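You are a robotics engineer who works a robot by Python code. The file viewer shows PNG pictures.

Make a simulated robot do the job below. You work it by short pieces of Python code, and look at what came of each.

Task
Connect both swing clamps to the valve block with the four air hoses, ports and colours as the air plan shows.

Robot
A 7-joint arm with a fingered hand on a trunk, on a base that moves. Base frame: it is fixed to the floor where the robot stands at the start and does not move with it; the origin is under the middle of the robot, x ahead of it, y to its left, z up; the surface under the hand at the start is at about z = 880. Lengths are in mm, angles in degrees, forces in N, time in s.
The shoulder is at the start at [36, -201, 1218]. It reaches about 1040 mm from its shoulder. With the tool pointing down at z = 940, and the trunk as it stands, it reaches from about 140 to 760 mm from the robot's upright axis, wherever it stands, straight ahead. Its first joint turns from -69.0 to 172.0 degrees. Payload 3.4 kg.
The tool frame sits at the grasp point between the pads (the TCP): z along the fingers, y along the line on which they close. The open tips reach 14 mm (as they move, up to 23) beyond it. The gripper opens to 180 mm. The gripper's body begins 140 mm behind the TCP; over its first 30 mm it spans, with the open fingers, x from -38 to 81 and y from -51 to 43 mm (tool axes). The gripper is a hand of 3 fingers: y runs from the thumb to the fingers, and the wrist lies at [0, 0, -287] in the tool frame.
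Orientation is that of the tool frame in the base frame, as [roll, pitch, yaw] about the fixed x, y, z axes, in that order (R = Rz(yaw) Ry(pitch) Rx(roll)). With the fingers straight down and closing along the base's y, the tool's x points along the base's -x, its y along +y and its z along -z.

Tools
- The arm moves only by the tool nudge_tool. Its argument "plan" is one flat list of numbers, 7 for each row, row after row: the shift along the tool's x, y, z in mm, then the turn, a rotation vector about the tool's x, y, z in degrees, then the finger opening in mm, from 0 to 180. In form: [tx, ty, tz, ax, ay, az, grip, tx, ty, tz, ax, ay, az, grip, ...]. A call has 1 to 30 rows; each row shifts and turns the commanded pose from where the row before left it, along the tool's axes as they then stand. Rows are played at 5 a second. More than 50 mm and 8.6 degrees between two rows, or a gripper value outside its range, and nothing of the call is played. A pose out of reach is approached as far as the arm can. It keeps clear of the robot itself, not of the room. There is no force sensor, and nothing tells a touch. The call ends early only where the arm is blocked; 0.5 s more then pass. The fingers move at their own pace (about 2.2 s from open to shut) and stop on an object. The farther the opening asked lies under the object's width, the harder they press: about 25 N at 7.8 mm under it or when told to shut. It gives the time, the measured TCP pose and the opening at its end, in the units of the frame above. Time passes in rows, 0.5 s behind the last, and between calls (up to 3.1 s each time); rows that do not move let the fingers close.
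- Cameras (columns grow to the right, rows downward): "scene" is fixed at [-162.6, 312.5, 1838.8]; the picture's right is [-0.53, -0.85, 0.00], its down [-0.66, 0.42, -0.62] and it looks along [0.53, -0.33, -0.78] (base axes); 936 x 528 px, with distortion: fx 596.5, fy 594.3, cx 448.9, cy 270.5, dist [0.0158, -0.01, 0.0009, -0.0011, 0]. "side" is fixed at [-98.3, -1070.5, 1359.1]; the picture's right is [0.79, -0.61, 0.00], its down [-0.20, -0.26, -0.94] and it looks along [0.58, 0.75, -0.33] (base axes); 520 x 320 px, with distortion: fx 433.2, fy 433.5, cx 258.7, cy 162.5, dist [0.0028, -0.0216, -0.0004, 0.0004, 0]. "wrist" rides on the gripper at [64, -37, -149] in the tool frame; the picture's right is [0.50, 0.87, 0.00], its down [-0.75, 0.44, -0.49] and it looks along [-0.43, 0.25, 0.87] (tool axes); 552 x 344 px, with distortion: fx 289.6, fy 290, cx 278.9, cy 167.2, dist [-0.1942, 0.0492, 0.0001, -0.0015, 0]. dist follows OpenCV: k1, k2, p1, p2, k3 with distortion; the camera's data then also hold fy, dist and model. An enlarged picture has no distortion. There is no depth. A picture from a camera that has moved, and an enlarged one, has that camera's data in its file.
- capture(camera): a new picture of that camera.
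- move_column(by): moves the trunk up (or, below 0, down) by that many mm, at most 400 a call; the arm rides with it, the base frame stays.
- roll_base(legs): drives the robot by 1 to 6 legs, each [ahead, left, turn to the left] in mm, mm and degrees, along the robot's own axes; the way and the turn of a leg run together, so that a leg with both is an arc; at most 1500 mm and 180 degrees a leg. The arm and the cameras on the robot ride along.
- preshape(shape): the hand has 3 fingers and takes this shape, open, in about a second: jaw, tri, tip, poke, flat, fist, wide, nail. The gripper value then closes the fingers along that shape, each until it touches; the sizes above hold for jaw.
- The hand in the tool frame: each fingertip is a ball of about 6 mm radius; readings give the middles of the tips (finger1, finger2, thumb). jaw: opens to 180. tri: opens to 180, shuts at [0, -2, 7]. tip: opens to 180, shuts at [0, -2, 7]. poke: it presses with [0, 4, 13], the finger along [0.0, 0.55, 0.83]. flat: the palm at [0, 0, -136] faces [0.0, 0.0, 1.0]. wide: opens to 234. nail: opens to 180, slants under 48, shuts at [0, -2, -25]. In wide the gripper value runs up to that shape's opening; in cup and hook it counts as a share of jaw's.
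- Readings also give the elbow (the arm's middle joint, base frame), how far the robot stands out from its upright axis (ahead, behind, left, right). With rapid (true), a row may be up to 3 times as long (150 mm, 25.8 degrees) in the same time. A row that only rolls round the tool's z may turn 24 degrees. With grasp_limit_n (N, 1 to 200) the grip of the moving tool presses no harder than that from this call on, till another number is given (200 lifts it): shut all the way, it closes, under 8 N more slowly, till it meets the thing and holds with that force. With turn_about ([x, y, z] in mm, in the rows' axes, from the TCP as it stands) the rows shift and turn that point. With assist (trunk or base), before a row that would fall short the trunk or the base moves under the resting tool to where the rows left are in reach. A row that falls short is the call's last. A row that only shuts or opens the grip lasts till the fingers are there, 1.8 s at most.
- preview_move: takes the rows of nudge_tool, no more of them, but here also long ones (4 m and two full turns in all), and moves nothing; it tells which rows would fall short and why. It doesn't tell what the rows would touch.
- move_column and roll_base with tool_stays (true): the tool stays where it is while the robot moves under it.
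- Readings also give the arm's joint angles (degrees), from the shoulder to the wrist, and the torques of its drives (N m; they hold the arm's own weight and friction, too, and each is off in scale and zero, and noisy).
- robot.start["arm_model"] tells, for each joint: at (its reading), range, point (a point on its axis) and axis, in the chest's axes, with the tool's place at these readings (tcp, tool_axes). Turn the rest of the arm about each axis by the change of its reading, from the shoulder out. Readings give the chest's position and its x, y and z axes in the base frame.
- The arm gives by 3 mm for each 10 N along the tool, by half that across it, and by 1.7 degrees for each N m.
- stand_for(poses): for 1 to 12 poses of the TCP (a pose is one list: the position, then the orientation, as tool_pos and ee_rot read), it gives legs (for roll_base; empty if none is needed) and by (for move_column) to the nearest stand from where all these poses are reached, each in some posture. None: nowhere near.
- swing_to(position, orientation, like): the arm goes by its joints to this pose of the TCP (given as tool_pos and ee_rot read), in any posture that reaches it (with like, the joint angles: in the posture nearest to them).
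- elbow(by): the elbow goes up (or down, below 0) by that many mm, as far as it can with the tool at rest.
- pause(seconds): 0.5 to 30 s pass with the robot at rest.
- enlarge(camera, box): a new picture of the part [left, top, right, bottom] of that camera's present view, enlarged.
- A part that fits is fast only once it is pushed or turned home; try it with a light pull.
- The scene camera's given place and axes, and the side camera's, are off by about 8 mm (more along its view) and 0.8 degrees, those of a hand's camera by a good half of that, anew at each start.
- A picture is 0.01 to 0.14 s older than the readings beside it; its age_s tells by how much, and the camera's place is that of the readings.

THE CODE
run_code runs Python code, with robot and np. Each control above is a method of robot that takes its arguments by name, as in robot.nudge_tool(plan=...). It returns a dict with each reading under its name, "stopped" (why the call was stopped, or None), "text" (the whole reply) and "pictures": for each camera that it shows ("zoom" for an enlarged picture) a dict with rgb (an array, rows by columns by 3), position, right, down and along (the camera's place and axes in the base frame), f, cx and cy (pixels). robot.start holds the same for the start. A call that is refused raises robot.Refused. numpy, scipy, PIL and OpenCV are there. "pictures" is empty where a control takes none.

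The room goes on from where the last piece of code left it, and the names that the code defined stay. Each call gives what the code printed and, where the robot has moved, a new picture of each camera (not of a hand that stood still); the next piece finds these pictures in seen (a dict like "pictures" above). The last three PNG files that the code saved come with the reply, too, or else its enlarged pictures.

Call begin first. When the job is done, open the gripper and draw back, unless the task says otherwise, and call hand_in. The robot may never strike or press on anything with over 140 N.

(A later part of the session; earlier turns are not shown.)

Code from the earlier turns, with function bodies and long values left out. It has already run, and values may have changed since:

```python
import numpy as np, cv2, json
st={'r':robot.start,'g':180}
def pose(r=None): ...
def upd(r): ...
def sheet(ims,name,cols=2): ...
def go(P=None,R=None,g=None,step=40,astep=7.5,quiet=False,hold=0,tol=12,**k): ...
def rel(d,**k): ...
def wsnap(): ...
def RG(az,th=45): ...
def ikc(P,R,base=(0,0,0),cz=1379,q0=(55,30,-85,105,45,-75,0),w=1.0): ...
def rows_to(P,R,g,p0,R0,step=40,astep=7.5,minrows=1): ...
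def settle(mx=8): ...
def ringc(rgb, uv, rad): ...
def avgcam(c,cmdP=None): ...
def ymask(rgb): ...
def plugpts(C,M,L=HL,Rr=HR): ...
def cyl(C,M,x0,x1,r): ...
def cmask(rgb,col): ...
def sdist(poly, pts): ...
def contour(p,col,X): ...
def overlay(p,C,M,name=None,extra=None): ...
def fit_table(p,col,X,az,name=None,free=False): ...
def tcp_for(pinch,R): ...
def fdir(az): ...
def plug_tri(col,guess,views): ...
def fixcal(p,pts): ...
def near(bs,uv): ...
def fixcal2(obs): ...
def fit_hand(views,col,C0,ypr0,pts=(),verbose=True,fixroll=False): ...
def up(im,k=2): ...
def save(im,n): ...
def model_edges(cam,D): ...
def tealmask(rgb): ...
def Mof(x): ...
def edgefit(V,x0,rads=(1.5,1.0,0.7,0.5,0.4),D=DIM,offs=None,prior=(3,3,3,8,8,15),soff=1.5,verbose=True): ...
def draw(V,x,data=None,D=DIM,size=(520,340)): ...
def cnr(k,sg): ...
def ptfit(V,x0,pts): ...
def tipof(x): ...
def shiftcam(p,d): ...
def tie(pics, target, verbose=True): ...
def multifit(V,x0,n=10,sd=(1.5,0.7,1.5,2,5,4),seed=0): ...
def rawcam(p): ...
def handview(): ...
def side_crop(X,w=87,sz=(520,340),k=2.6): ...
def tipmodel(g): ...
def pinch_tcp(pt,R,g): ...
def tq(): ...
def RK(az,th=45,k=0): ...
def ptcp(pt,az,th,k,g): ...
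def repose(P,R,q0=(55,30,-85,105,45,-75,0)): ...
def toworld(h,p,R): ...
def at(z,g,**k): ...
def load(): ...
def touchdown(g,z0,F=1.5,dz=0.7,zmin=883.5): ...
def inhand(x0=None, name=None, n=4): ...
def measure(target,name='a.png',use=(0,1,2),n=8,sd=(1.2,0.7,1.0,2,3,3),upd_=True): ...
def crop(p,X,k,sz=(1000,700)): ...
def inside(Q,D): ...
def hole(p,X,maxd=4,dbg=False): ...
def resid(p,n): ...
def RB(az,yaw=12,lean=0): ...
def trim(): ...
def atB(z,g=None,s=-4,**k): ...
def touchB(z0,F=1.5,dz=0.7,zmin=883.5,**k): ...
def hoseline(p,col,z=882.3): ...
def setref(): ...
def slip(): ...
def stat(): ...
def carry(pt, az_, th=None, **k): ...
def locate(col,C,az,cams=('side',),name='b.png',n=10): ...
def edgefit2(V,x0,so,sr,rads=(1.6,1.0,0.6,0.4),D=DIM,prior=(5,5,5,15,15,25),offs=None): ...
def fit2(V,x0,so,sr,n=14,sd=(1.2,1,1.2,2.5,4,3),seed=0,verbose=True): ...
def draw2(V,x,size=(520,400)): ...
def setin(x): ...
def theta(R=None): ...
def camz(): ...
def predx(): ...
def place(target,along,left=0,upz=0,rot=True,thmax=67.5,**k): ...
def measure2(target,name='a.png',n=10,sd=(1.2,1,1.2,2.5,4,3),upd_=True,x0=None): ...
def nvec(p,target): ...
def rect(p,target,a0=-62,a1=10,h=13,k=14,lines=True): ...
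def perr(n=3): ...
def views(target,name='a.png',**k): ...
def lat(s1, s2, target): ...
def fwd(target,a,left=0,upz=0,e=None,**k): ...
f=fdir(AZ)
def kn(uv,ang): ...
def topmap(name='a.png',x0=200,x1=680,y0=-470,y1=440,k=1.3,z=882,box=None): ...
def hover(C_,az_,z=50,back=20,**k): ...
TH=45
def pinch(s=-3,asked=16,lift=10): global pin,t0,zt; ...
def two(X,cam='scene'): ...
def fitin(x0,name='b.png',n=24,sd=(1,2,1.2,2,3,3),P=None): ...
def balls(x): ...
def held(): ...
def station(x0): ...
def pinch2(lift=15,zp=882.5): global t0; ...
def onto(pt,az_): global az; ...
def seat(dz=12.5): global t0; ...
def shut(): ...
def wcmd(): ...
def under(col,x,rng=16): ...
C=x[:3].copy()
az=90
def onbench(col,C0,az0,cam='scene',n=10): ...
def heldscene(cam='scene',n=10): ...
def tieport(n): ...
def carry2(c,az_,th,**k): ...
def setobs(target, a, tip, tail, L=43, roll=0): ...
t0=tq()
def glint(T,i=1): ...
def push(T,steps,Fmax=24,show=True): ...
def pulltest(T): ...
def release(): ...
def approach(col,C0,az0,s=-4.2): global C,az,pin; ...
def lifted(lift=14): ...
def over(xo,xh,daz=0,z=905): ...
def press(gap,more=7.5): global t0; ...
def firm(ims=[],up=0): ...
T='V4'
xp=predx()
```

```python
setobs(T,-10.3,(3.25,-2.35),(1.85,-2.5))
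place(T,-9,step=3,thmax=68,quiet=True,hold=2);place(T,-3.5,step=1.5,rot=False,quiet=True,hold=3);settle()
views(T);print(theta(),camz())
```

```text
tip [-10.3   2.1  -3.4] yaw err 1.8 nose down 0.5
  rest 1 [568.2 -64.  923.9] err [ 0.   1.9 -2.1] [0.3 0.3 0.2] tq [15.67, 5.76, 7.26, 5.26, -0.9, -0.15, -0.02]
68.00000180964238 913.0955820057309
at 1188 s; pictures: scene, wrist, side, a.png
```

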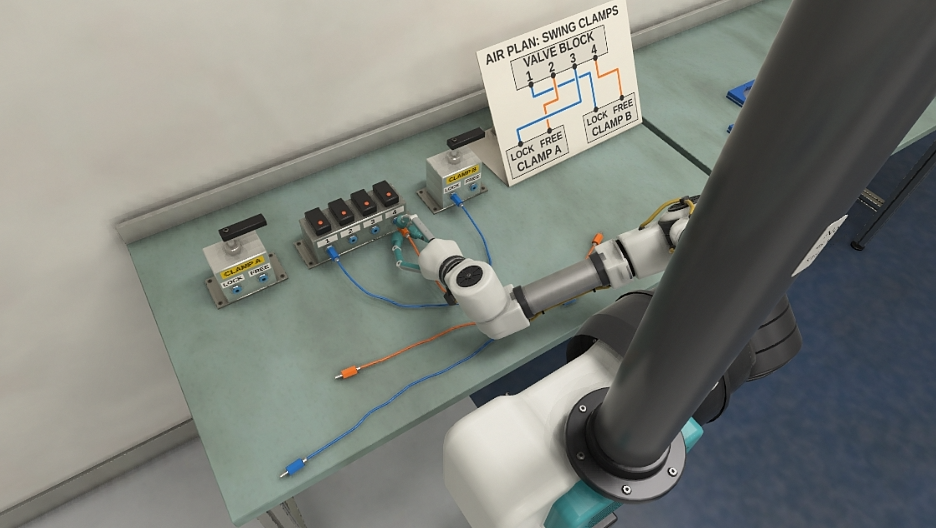

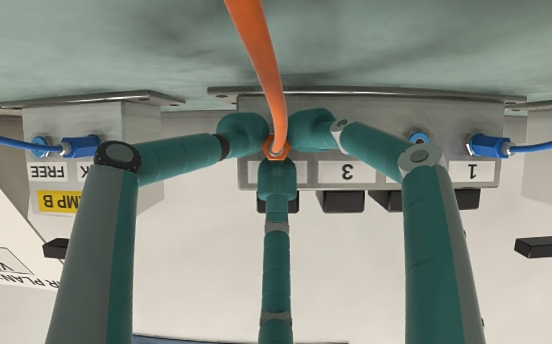

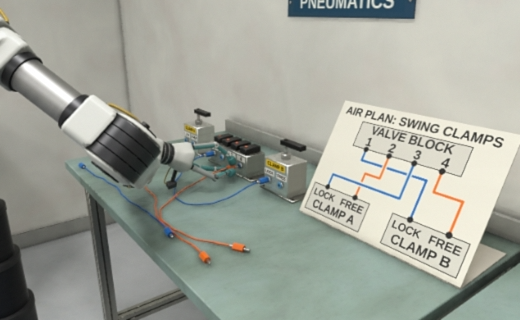

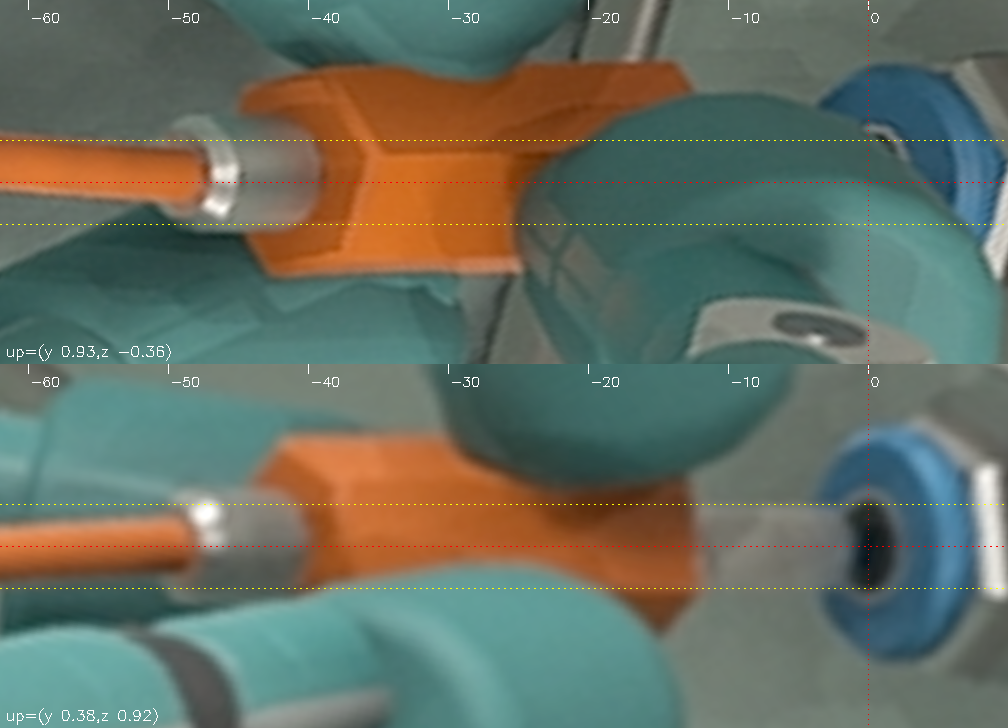

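```python
def enter(T,s1,s2,steps=(1.0,2.5,2.5)):
    global t0
    rel(lat(s1,s2,T)+steps[0]*f,hold=3,quiet=True,step=1.5);t0=tq();ims=views(T,None,a0=-52,k=10);print(glint(T,0),glint(T,1))
    for d in steps[1:]:
        rel(d*f,hold=3,quiet=True,step=1);ims+=views(T,None,a0=-52,k=10);print(load(),held(),glint(T,0),glint(T,1))
        if np.linalg.norm(load())>2.2: break
    sheet(ims,'a.png',2)
_g=glint
def glint(T,i=1): return tuple(float(v) for v in _g(T,i))
enter(T,-1.1,0.2)
```

```text
(-43.2, 0.1) (-44.4, 2.2)
[-0.9 -0.3 -0.3] ([10.9, 10.2, 11.9], 13.6) (-41.0, -0.9) (-42.4, 3.3)
[-2.2 -0.2 -0.5] ([10.9, 10.2, 11.9], 13.6) (-39.6, -1.4) (-41.3, 4.0)
at 1194 s; pictures: scene, wrist, side, a.png
```

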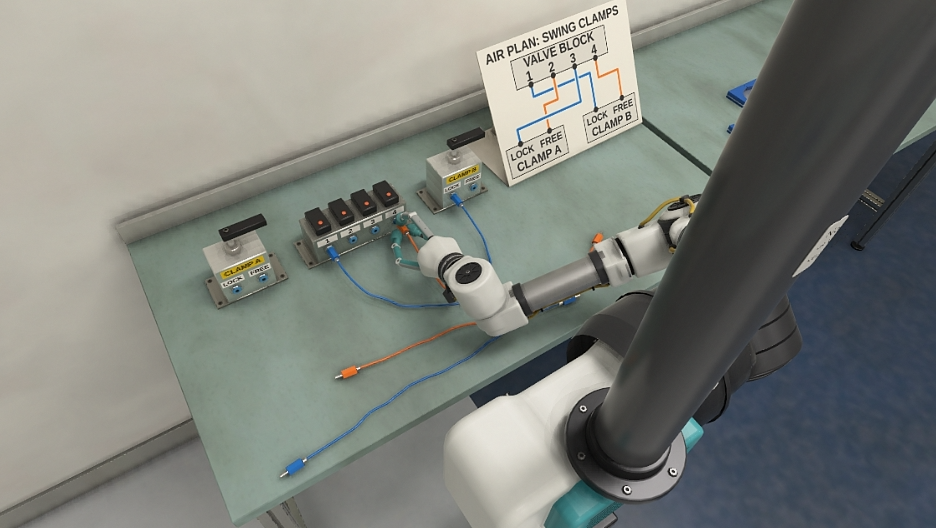

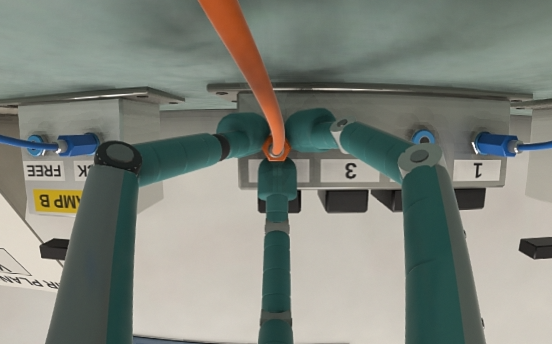

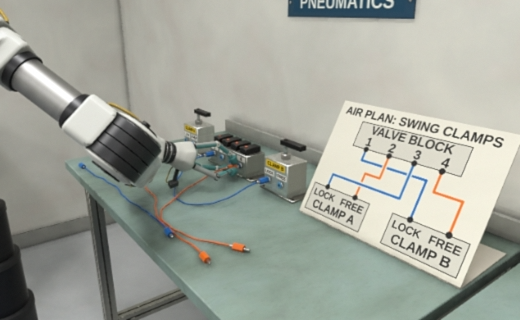

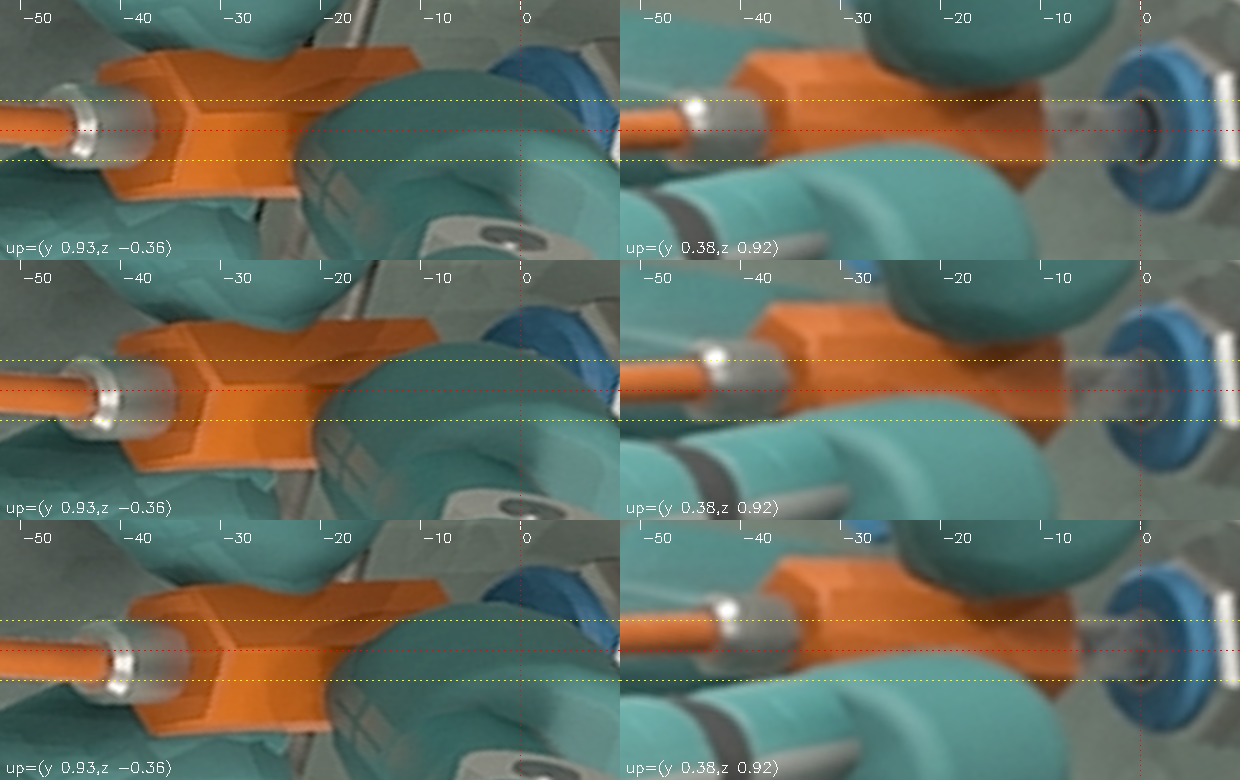

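```python
def home(T,g0=(0,2.4),Fmax=21,n=14,use=(1,1)):
    go(hold=2,quiet=True,grasp_limit_n=22);ims=[];views(T,None);tot=np.zeros(3)
    for i in range(n):
        a,b=glint(T,0),glint(T,1)
        e=np.clip([(g0[0]-a[1])*use[0],(g0[1]-b[1])*use[1]],-2,2);d=lat(*(0.35*e),T)
        if np.linalg.norm(tot+d)>4.5: d*=0
        tot+=d
        rel(2*f+d,hold=3,quiet=True,step=1.2);L=load();ims+=views(T,None,a0=-52,k=10)
        print(i,d.round(1),L,st['r']['finger_gap'],glint(T,0),glint(T,1))
        if -L[0]>Fmax or (glint(T,1)[0]>-32.3 and -L[0]>17): break
    sheet(ims[:2]+ims[-4:],'a.png',2)
home(T)
```

```text
0 [ 0.   0.  -0.8] [-5.  -0.6  2.6] 14.8 (-38.3, -0.2) (-40.9, 4.1)
1 [-0.  -0.2 -0.6] [-4.2 -0.   2.8] 14.8 (-36.0, -0.3) (-38.2, 3.9)
2 [-0.  -0.1 -0.5] [-6.2  0.4  3.5] 14.9 (-35.9, -0.7) (-37.7, 3.5)
3 [ 0.   0.1 -0.5] [-7.4  0.2  3.5] 14.6 (-35.5, -0.5) (-37.1, 3.2)
4 [ 0.   0.1 -0.3] [-10.   -0.1   4.2] 15.0 (-34.5, -0.5) (-36.1, 3.2)
5 [ 0.   0.1 -0.3] [-13.2  -0.2   4.6] 15.1 (-34.0, -0.5) (-35.5, 3.1)
6 [ 0.   0.1 -0.3] [-11.7  -0.3   4.1] 15.0 (-30.9, -0.5) (-32.4, 3.0)
7 [ 0.   0.1 -0.3] [-13.4  -1.2   4.1] 15.4 (-29.7, -0.2) (-31.3, 3.0)
8 [-0.  -0.  -0.2] [-16.1  -2.    6.2] 15.1 (-30.0, 0.0) (-31.3, 2.6)
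9 [-0.  -0.  -0.1] [-20.8  -1.7   6.8] 15.7 (-30.2, -0.1) (-62.0, 9.0)
10 [-0. -0. -0.] [-24.9  -1.8   6.6] 16.2 (-30.3, -0.2) (-31.3, 2.1)
at 1212 s; pictures: scene, wrist, side, a.png
```

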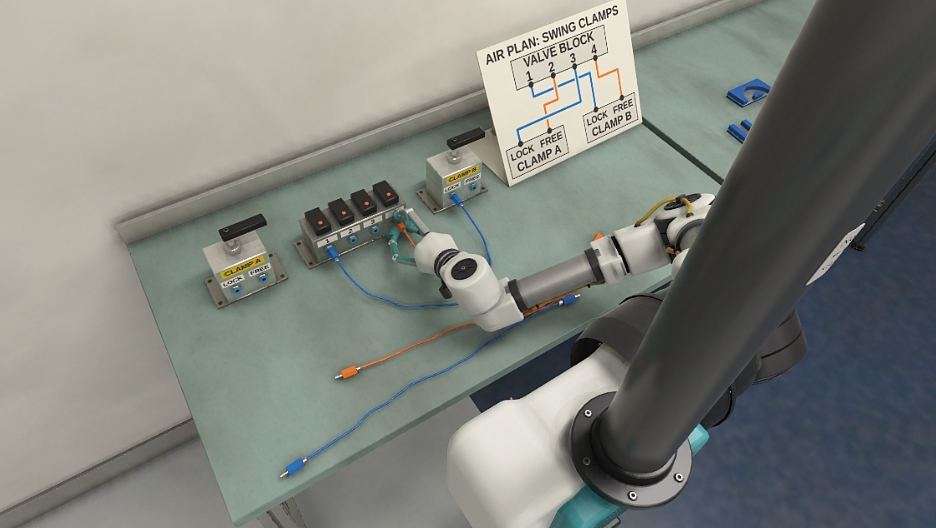

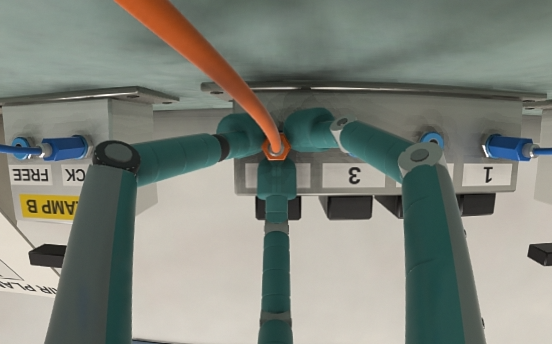

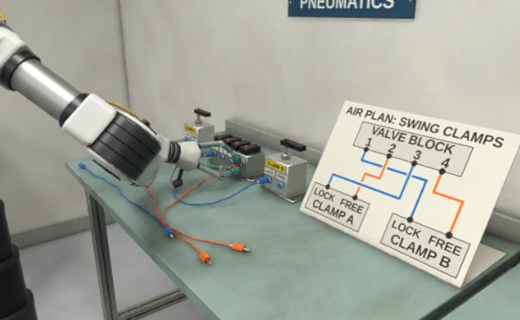

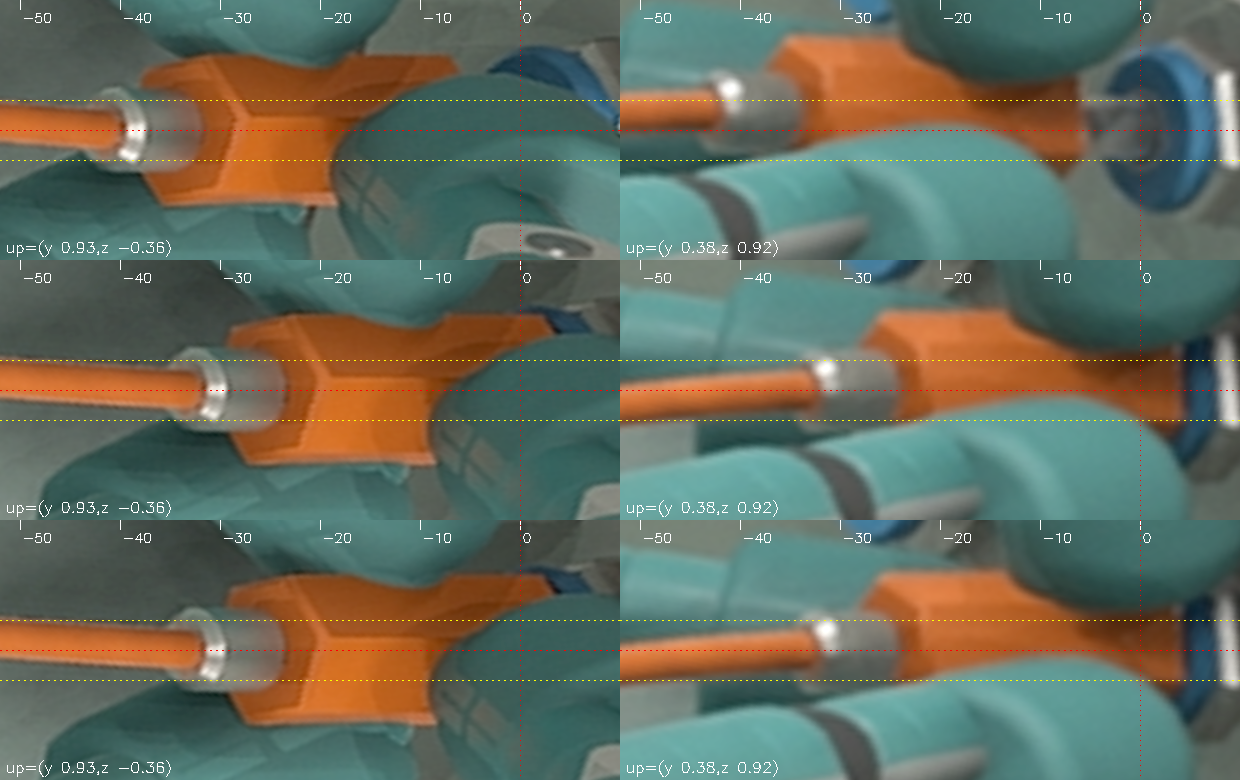

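```python
def glint(T,i=1):
    im=rect(st['V2'][i],T,a0=-58,a1=-26,h=6.5,k=10,lines=False).astype(float).min(2);im=cv2.GaussianBlur(im,(0,0),7)
    v,u=np.unravel_index(im.argmax(),im.shape);return float(round(-58+u/10,1)),float(round(6.5-v/10,1))
g=pulltest(T)
if g>-33:
    release();print(st['r']['elbow'])
    go([470,-120,1100],RK(-20,48,1),30);print(st['r']['elbow'])
    views(T);topmap('b.png',box=[180,160,700,500])
```

```text
pull [7.1 1.  1.9] (-29.9, -0.2) (-31.3, 2.8)
[0.3 0.6 3. ]
[0.3 0.1 0.1]
[ 1.3  0.  -0.4]
at [ 530.1  -65.6 1012.1] err [-1.1  0.4 -2.2] [ 0.1 -0.   0.3] q [ 45.  54. -91. 125. -25. -75.  39.] gap 31.4
[139.6, -387.0, 1166.6]
at [ 467.9 -119.1 1097.8] err [-2.1  0.9 -2.2] [0.2 0.1 0.3] q [  51.   52.  -73.  144.   15. -108.   33.] gap 31.5
[169.7, -382.4, 1193.8]
at 1228 s; pictures: scene, wrist, side, a.png, b.png
```

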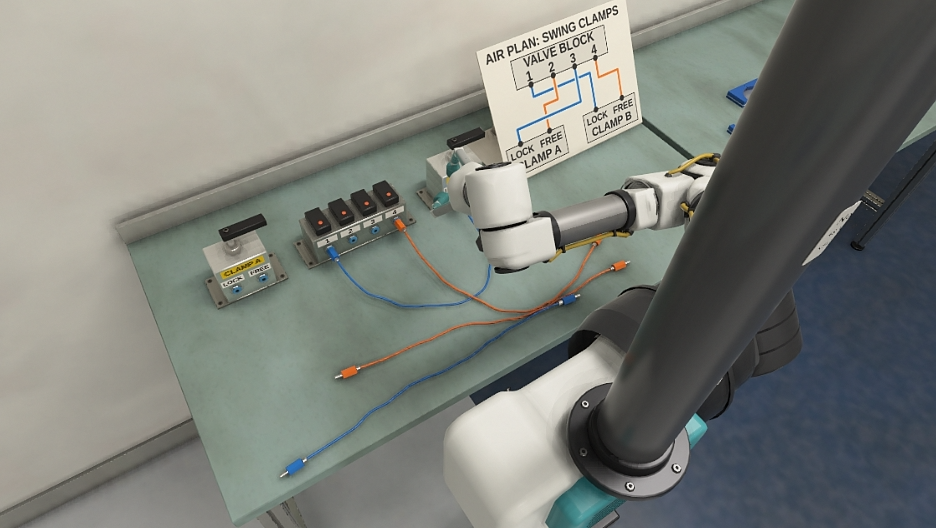

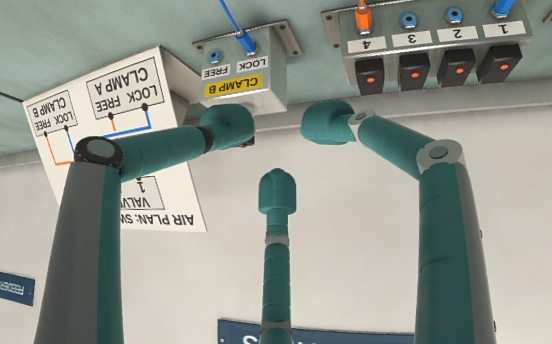

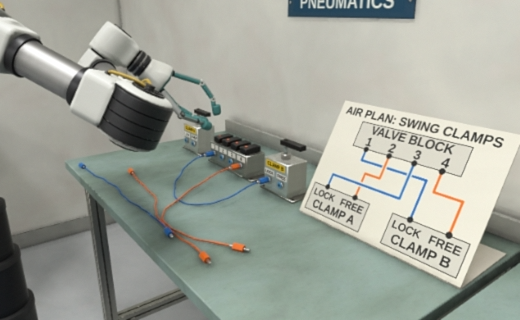

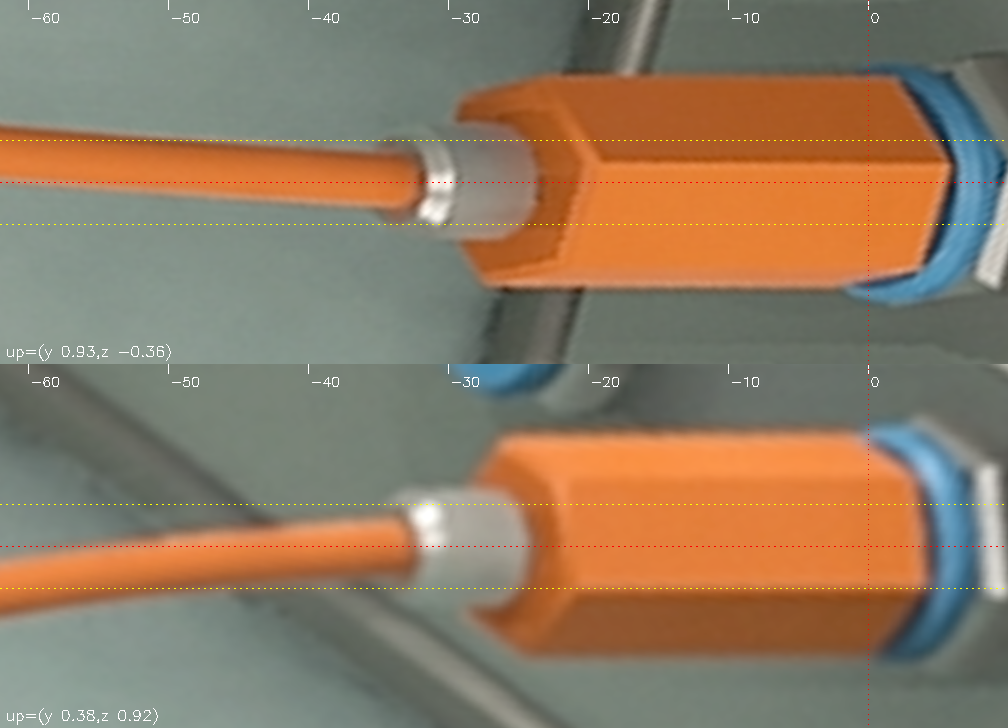

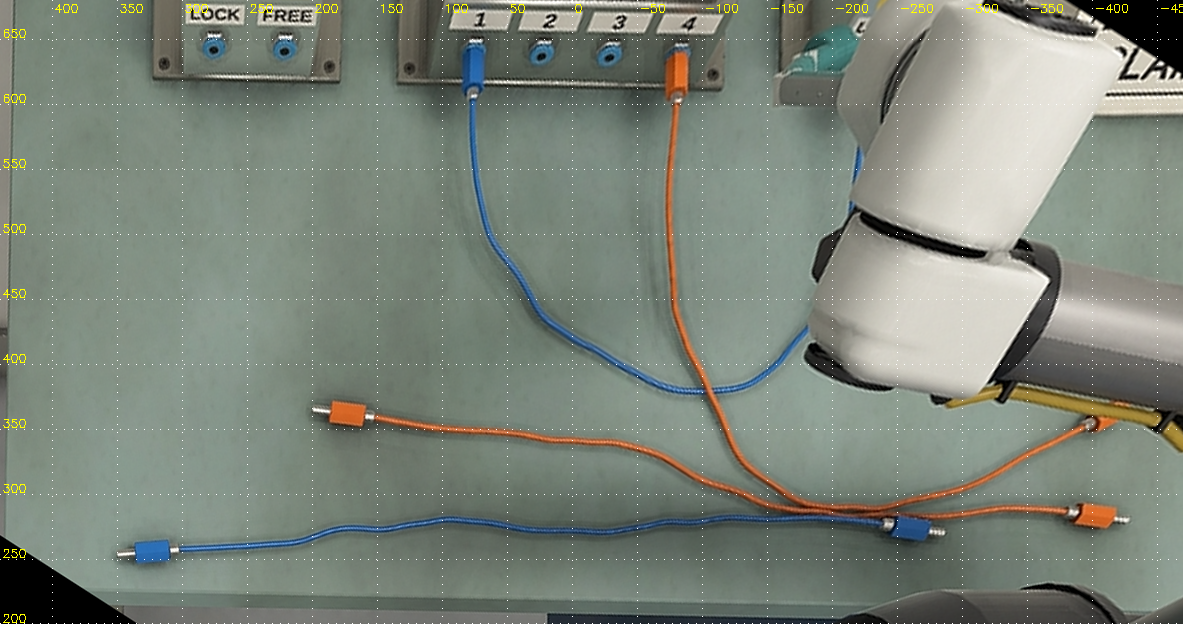

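```python
r=st['r'];print(r['robot x, y, heading'],r['chest position'],r['joint angles'])
base=tuple(r['robot x, y, heading']);cz=r['chest position'][2]
for P_,a in (([380,-330,1080],-55),([361,-413,905],-63),([283,-398,915],-96),([560,-257,925],0)):
    for q0 in ((55,30,-85,105,45,-75,0),(68,67,-122,111,-27,-48,61),(70,70,-110,100,-20,-70,120)):
        print(P_,a,ikc(np.array(P_,float),RK(a,45 if a else 68,1),base,cz,q0=q0))
print([ (j['range']) for j in robot.start['arm_model']['joints']] if 'joints' in robot.start['arm_model'] else robot.start['arm_model'].keys())
```

```text
[-59.4, 104.8, -0.4] [-54.1, 98.1, 1355.1] [50.6, 51.8, -72.8, 144.0, 15.0, -108.4, 33.1]
[380, -330, 1080] -55 ([21, 67, -40, 144, 20, -115, 46], 0.7, 0)
[380, -330, 1080] -55 ([104, 75, -111, 132, -134, 99, -129], 0.0, 12)
[380, -330, 1080] -55 ([21, 67, -40, 144, 20, -115, 46], 0.7, 0)
[361, -413, 905] -63 ([-8, 8, 7, 117, -28, -85, -6], 0.0, 27)
[361, -413, 905] -63 ([31, 76, -78, 125, 12, -89, 70], 0.0, 19)
[361, -413, 905] -63 ([31, 76, -78, 125, 12, -89, 70], 0.0, 19)
[283, -398, 915] -96 ([67, 70, -112, 128, 42, -106, 105], 0.0, 9)
[283, -398, 915] -96 ([83, 66, -116, 111, -130, 99, -90], 0.0, 16)
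[283, -398, 915] -96 ([67, 70, -112, 128, 42, -106, 105], 0.0, 9)
[560, -257, 925] 0 ([5, 61, -45, 100, -43, -30, 47], 0.0, 44)
[560, -257, 925] 0 ([2, 59, -41, 100, -41, -29, 43], 0.0, 44)
[560, -257, 925] 0 ([-5, 51, -28, 102, -34, -26, 26], 0.0, 42)
dict_keys(['at', 'range', 'point', 'axis', 'slides', 'tcp', 'tool_axes'])
at 1228 s; pictures: none, as the robot has not moved
```

```python
def prev(ps):
    p0,R0=st['cmd'];rows=[]
    for P_,R_ in ps:
        rows+=rows_to(np.array(P_,float),R_,st['g'],p0,R0,150,25);p0,R0=np.array(P_,float),R_
    r=robot.preview_move(plan=[float(v) for row in rows for v in row]);print(r['text'])
prev([([450,-280,1030],RK(-30,45,1)),([361,-400,950],RK(-63,45,1)),([361,-413,900],RK(-63,45,1)),([283,-398,912],RK(-75,45,1)),([283,-398,900],RK(-96,45,1))])
for base_ in ((-59.4,104.8,0),(-160,105,0),(-160,105,-20),(-120,160,-15)):
    print(base_,[ikc(np.array(P_,float),RK(a,45,1),base_,cz,q0=(40,70,-90,110,10,-80,80)) for P_,a in (([361,-413,905],-63),([283,-398,905],-96),([273,-258,915],-96))])
```

```text
every row is in reach
fingertips at the last pose, as now bent (base frame): [[303.0, -397.0, 885.0], [282.0, -418.0, 908.0], [266.0, -393.0, 885.0]]
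(-59.4, 104.8, 0) [([30, 76, -77, 125, 12, -89, 70], 0.0, 19), ([65, 70, -111, 127, 41, -105, 105], 0.0, 10), ([84, 48, -130, 133, 62, -106, 131], 0.0, 9)]
(-160, 105, 0) [([47, 67, -86, 111, 20, -87, 64], 0.0, 28), ([84, 56, -116, 93, -125, 94, -97], 0.0, 21), ([87, 42, -127, 117, 66, -102, 119], 0.0, 13)]
(-160, 105, -20) [([57, 42, -90, 98, 18, -86, 52], 0.0, 29), ([87, 28, -119, 79, -121, 90, -104], 0.0, 25), ([88, 17, -127, 104, 68, -98, 110], 0.0, 17)]
(-120, 160, -15) [([49, 56, -83, 104, 16, -82, 51], 0.0, 33), ([74, 50, -113, 105, 44, -98, 89], 0.0, 17), ([86, 34, -127, 115, 61, -101, 111], 0.0, 14)]
at 1228 s; pictures: scene, wrist, side
```

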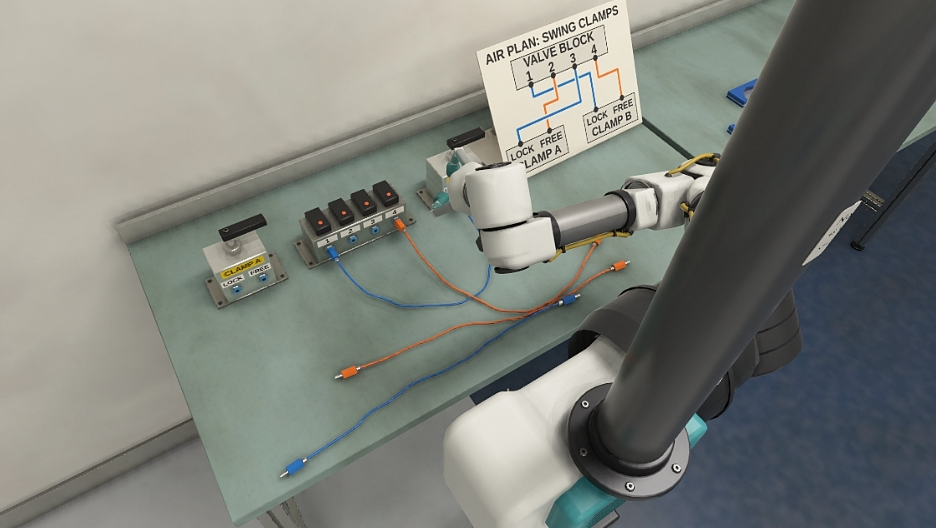

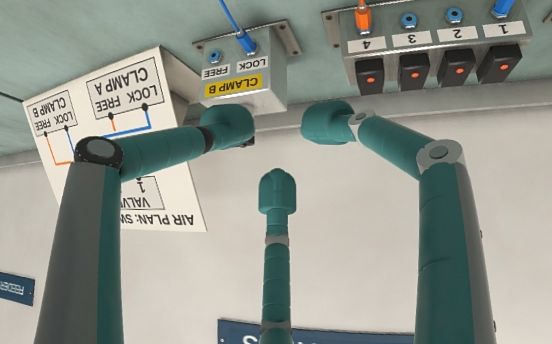

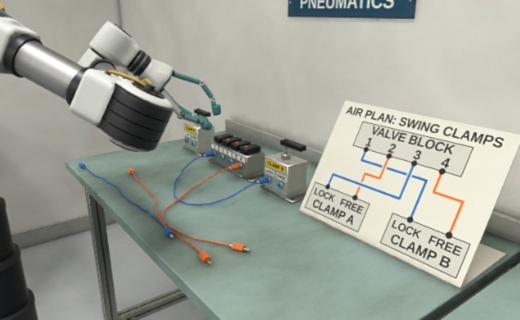

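```python
go([450,-280,1030],RK(-30,45,1),30);print(st['r']['elbow'])
r=upd(robot.elbow(by=80));print(r['elbow'],r['joint angles'],r['stopped'],pose()[0]-st['cmd'][0])
go([370,-385,980],RK(-60,45,1),30);print(st['r']['elbow']);settle()
xo,zo=onbench('o',np.array([283,-398,886.7]),-96,'side')
x1,z1=onbench('o',np.array([361,-413,886.7]),-63,'side')
sheet(draw2([zo],xo)+draw2([z1],x1),'a.png')
```

```text
at [ 449.  -280.6 1027.9] err [-1.  -0.6 -2.1] [0.4 0.  0.3] q [ 37.  75. -69. 138.  14. -85.  40.] gap 31.5
[48.8, -459.6, 1266.6]
[82.1, -464.1, 1347.7] [92.6, 75.7, -129.0, 138.9, 15.7, -79.4, 53.0] None [ 0.8 -1.3 -4.4]
at [ 367.3 -385.3  977.9] err [-2.7 -0.3 -2.1] [0.1 0.2 0.2] q [  79.   78. -122.  135.   20.  -93.   74.] gap 31.5
[58.4, -467.7, 1331.0]
  rest 1 [ 367.6 -385.1  977.9] err [-2.4 -0.1 -2.1] [0.1 0.2 0.3] tq [10.64, 2.59, 6.81, 3.38, -1.04, -0.28, 0.01]
plug [282.28, -408.09, -97.77] med res 0.16 180
bench [282.5, -408.0, 886.7, -97.7, 0.2, 0.6]
plug [358.8, -416.78, -62.42] med res 0.2 215
bench [359.0, -416.9, 886.7, -60.7, 0.6, 0.2]
at 1237 s; pictures: scene, wrist, side, a.png
```

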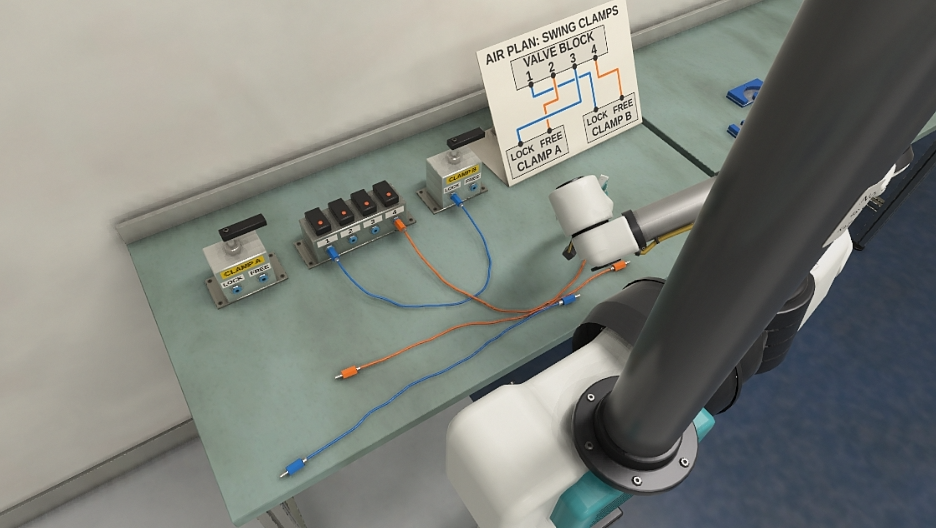

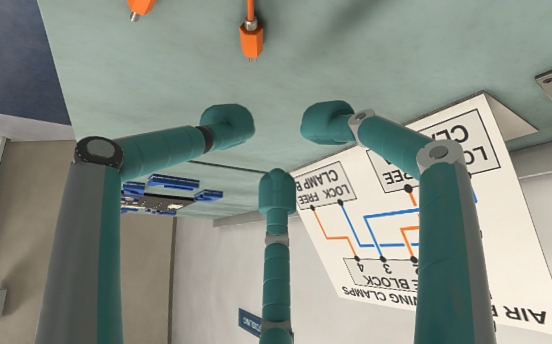

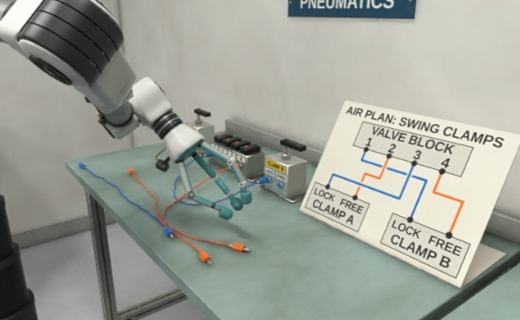

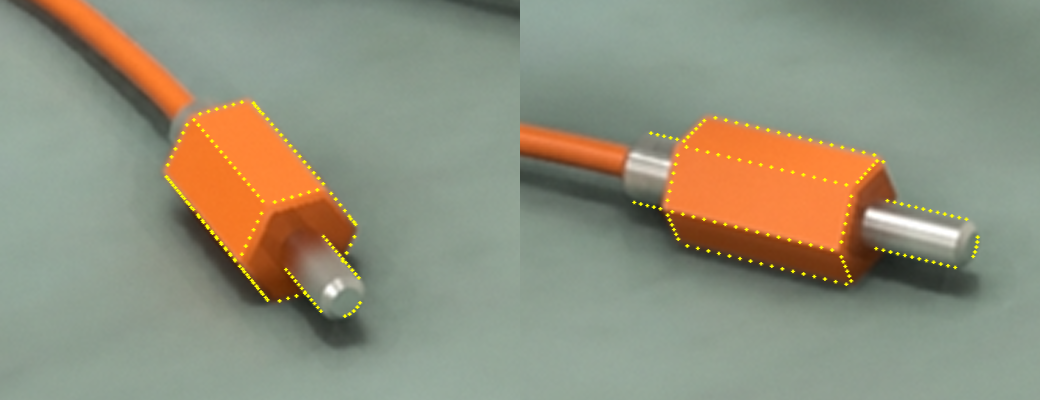

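```python
def station(x0):
    P,R=st['cmd'];V=[toworld(handview(),P,R)]
    x=multifit(V,x0,n=24,sd=(2.5,2.5,1.2,2,2,2))
    print(np.round(x,1).tolist(),balls(x));sheet(draw(V,x)+[side_crop(x[:3])],'a.png');return x
x=approach('o',[359,-415,886.6],-61)
```

```text
at [ 349.9 -399.8  947.1] err [-0.6 -0.1 -1.9] [0.1 0.3 0.4] q [  75.   79. -124.  133.   15.  -90.   77.] gap 31.5
  rest 1 [ 350.2 -399.5  947.1] err [-0.3  0.2 -1.9] [0.1 0.3 0.4] tq [9.91, 3.99, 6.57, 3.6, -0.94, -0.31, 0.02]
plug [359.78, -410.02, -62.64] med res 0.05 481
located [360.0, -410.4, 886.6, -62.8, -1.7, -0.1] [143, 143, 143, 143]
  rest 1 [ 359.3 -409.6  902.7] err [ 0.5 -1.7  0.4] [-0.1 -0.1  0. ] tq [11.03, 5.17, 6.13, 3.33, -0.9, -0.3, 0.02]
  135 [358.3, -407.9, 887.0, -62.7, -1.0, -0.3]
  135 [358.3, -407.8, 887.1, -62.7, -1.0, -0.3]
  135 [358.3, -407.8, 887.1, -62.7, -1.0, -0.3]
[358.3, -407.9, 887.0, -62.7, -1.0, -0.3] [[-1.2, 15.5, 5.0], [18.2, 0.9, 22.2], [-0.5, -16.1, 2.5]]
at 1248 s; pictures: scene, wrist, side, a.png
```

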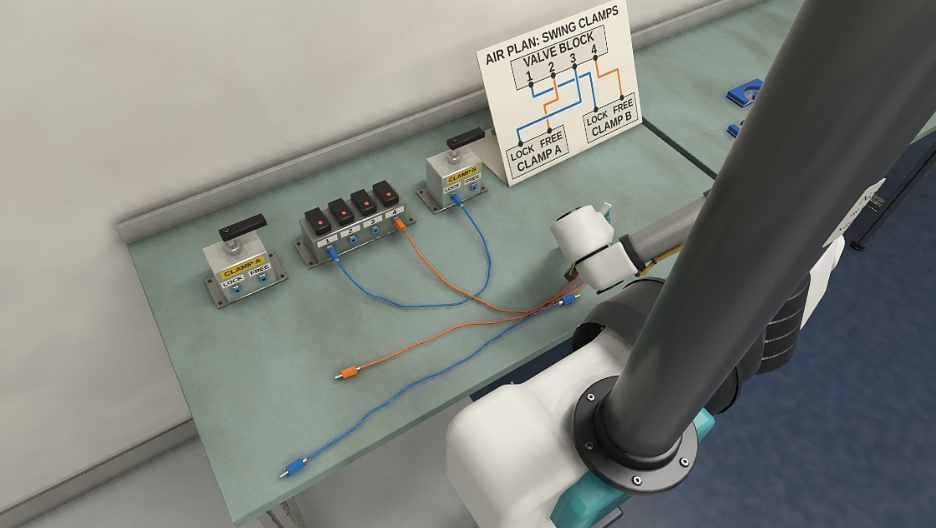

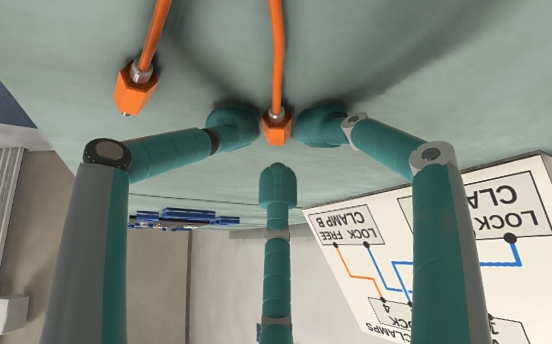

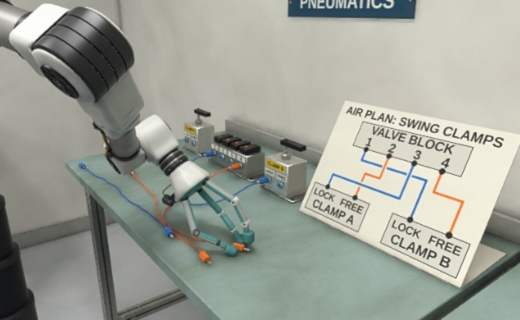

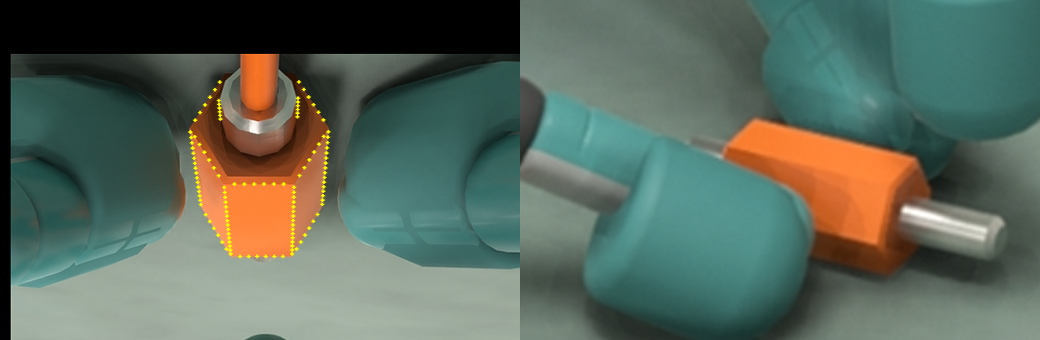

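```python
C0=C.copy();x=lifted(14)
tgt=C0+np.r_[(xo-x1)[:2],0]-3*fdir(-97.7)
def over2(tgt,azt,z=905):
    xp=predx();rel([0,0,z-xp[2]],step=3,hold=1,quiet=True)
    onto(tgt,az+((azt-xp[3]+180)%360-180));print(np.round(st['r']['joint angles']),st['r']['elbow'])
    x=fitin(predx(),sd=(1,2,1.5,2,4,6));print(balls(x));setin(x)
    sheet([handview()['rgb'][:340,:520],side_crop(x[:3])],'a.png');return x
if held()[0][1]<12: x=over2(tgt,-88)
```

```text
press [-2.5 -1.8 12.1] [886.8 905.1 887.5]
[-3.  -0.3 10.7] ([13.5, 10.4, 13.0], 20.9)
[-1.1  0.7  0.7] ([15.2, 10.4, 15.1], 19.3)
  98 [358.6, -408.8, 895.1, -59.8, -0.5, 2.1]
  83 [360.2, -412.0, 893.5, -59.5, -3.3, 2.3]
  83 [360.1, -411.9, 893.6, -59.5, -3.3, 2.3]
[[-6.0, 13.6, 1.4], [5.7, -0.2, 15.2], [-6.5, -12.5, 1.7]]
([14.8, 8.7, 14.1], 17.9)
[  67.   70. -115.  130.   38. -106.  104.] [102.6, -450.9, 1292.0]
  103 [283.0, -396.6, 905.2, -90.3, -1.8, 1.9]
  100 [283.0, -396.7, 905.2, -90.3, -1.8, 1.6]
  80 [282.9, -400.0, 903.8, -90.2, -4.8, 1.8]
[[-5.4, 12.8, 1.4], [4.2, -0.1, 13.6], [-6.2, -12.9, 2.7]]
at 1263 s; pictures: scene, wrist, side, b.png, a.png
```

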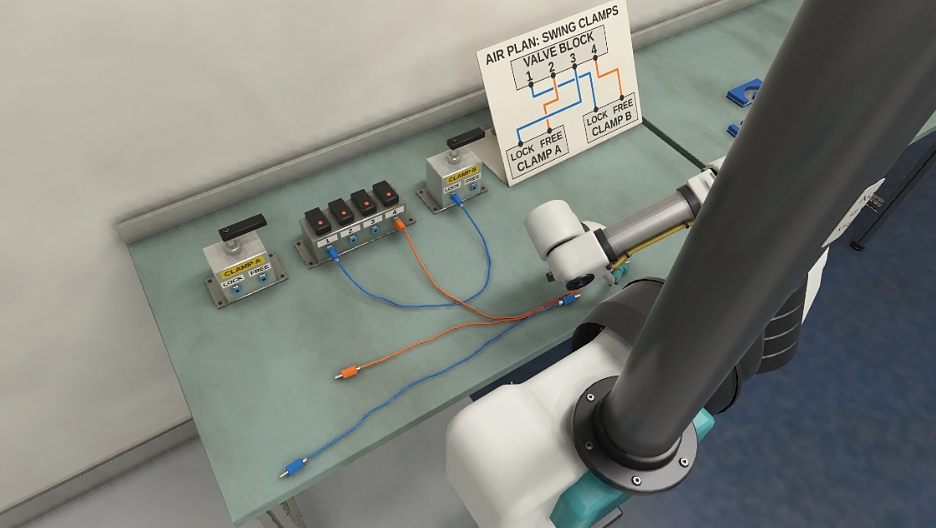

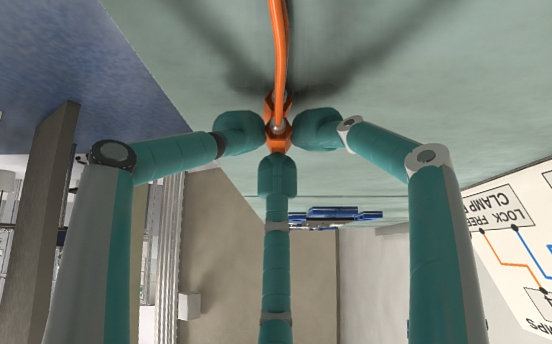

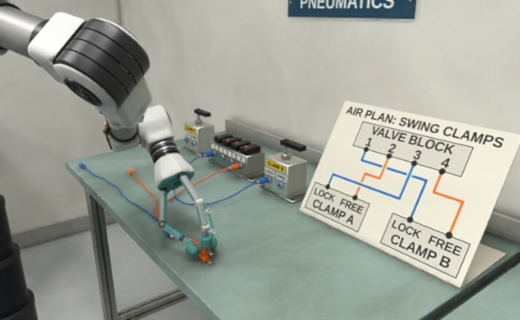

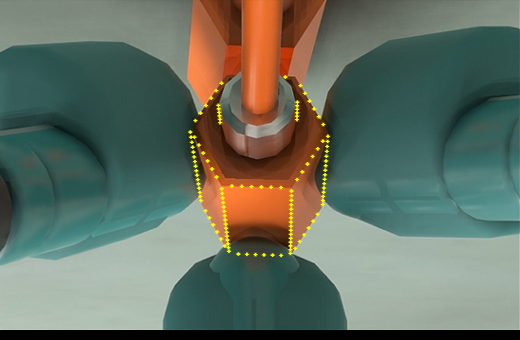

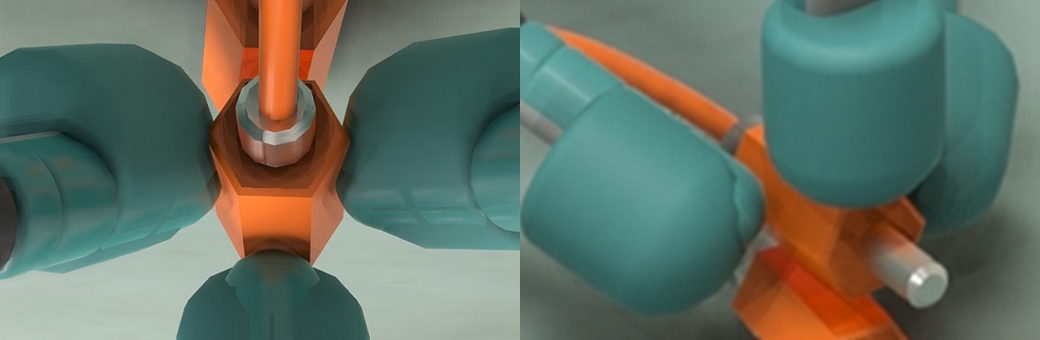

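```python
def press(gap,side=0):
    global t0
    if side: rel(side*fdir(az+90),quiet=True)
    t0=tq()
    rel([0,0,-(gap+2)],step=1.5,hold=3,quiet=True);print(load(),held())
    go(hold=6,quiet=True,grasp_limit_n=1.5);print(load(),held())
    for d in (2,2):
        rel([0,0,-d],step=1,hold=3,quiet=True);print(load(),held())
    rel([0,0,2.2],step=1,hold=3,quiet=True);print(load(),held())
    x=fitin(predx()+[0,0,5,0,4,0],sd=(1,2,2,2,4,5));b=np.array(balls(x));print(b.tolist());setin(x)
    ims=[handview()['rgb'][:340,:520],side_crop(x[:3])];sheet(ims,'a.png');return x,b,ims
x,b,ims=press(4,-1)
if max(b[0,2],b[2,2])<-2.3 and min(b[0,2],b[2,2])>-6.5: x=firm(ims)
```

```text
[-0.1  0.1  3.7] ([15.2, 9.6, 12.8], 16.4)
[0.3 0.4 2.2] ([15.2, 11.8, 13.9], 17.2)
[0.5 0.6 2.9] ([15.2, 12.6, 13.9], 17.1)
[0.5 1.4 4.9] ([14.5, 14.7, 13.9], 17.1)
[ 0.5 -0.9  0.8] ([14.5, 14.7, 13.9], 17.2)
  121 [281.9, -398.1, 901.7, -88.7, 3.4, 0.3]
  116 [281.8, -397.9, 901.6, -88.8, 4.0, 0.3]
  115 [281.8, -397.9, 901.6, -88.8, 4.1, 0.2]
[[-5.7, 12.7, -3.6], [7.8, -1.3, 12.2], [-7.2, -12.6, -2.9]]
[ 0.3 -0.8  3.5] ([12.4, 11.8, 10.8], 17.1)
[-0.2  0.5  0.9] ([12.4, 11.1, 12.2], 16.4)
  103 [281.2, -396.0, 920.3, -90.0, 16.8, -0.3]
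  94 [281.3, -396.2, 920.2, -89.5, 16.9, -0.7]
  91 [280.7, -395.6, 920.5, -92.8, 16.7, -1.5]
[[-4.4, 11.0, -3.7], [3.4, 0.2, 11.5], [-4.5, -10.1, -4.2]]
at 1277 s; pictures: scene, wrist, side, b.png, a.png
```

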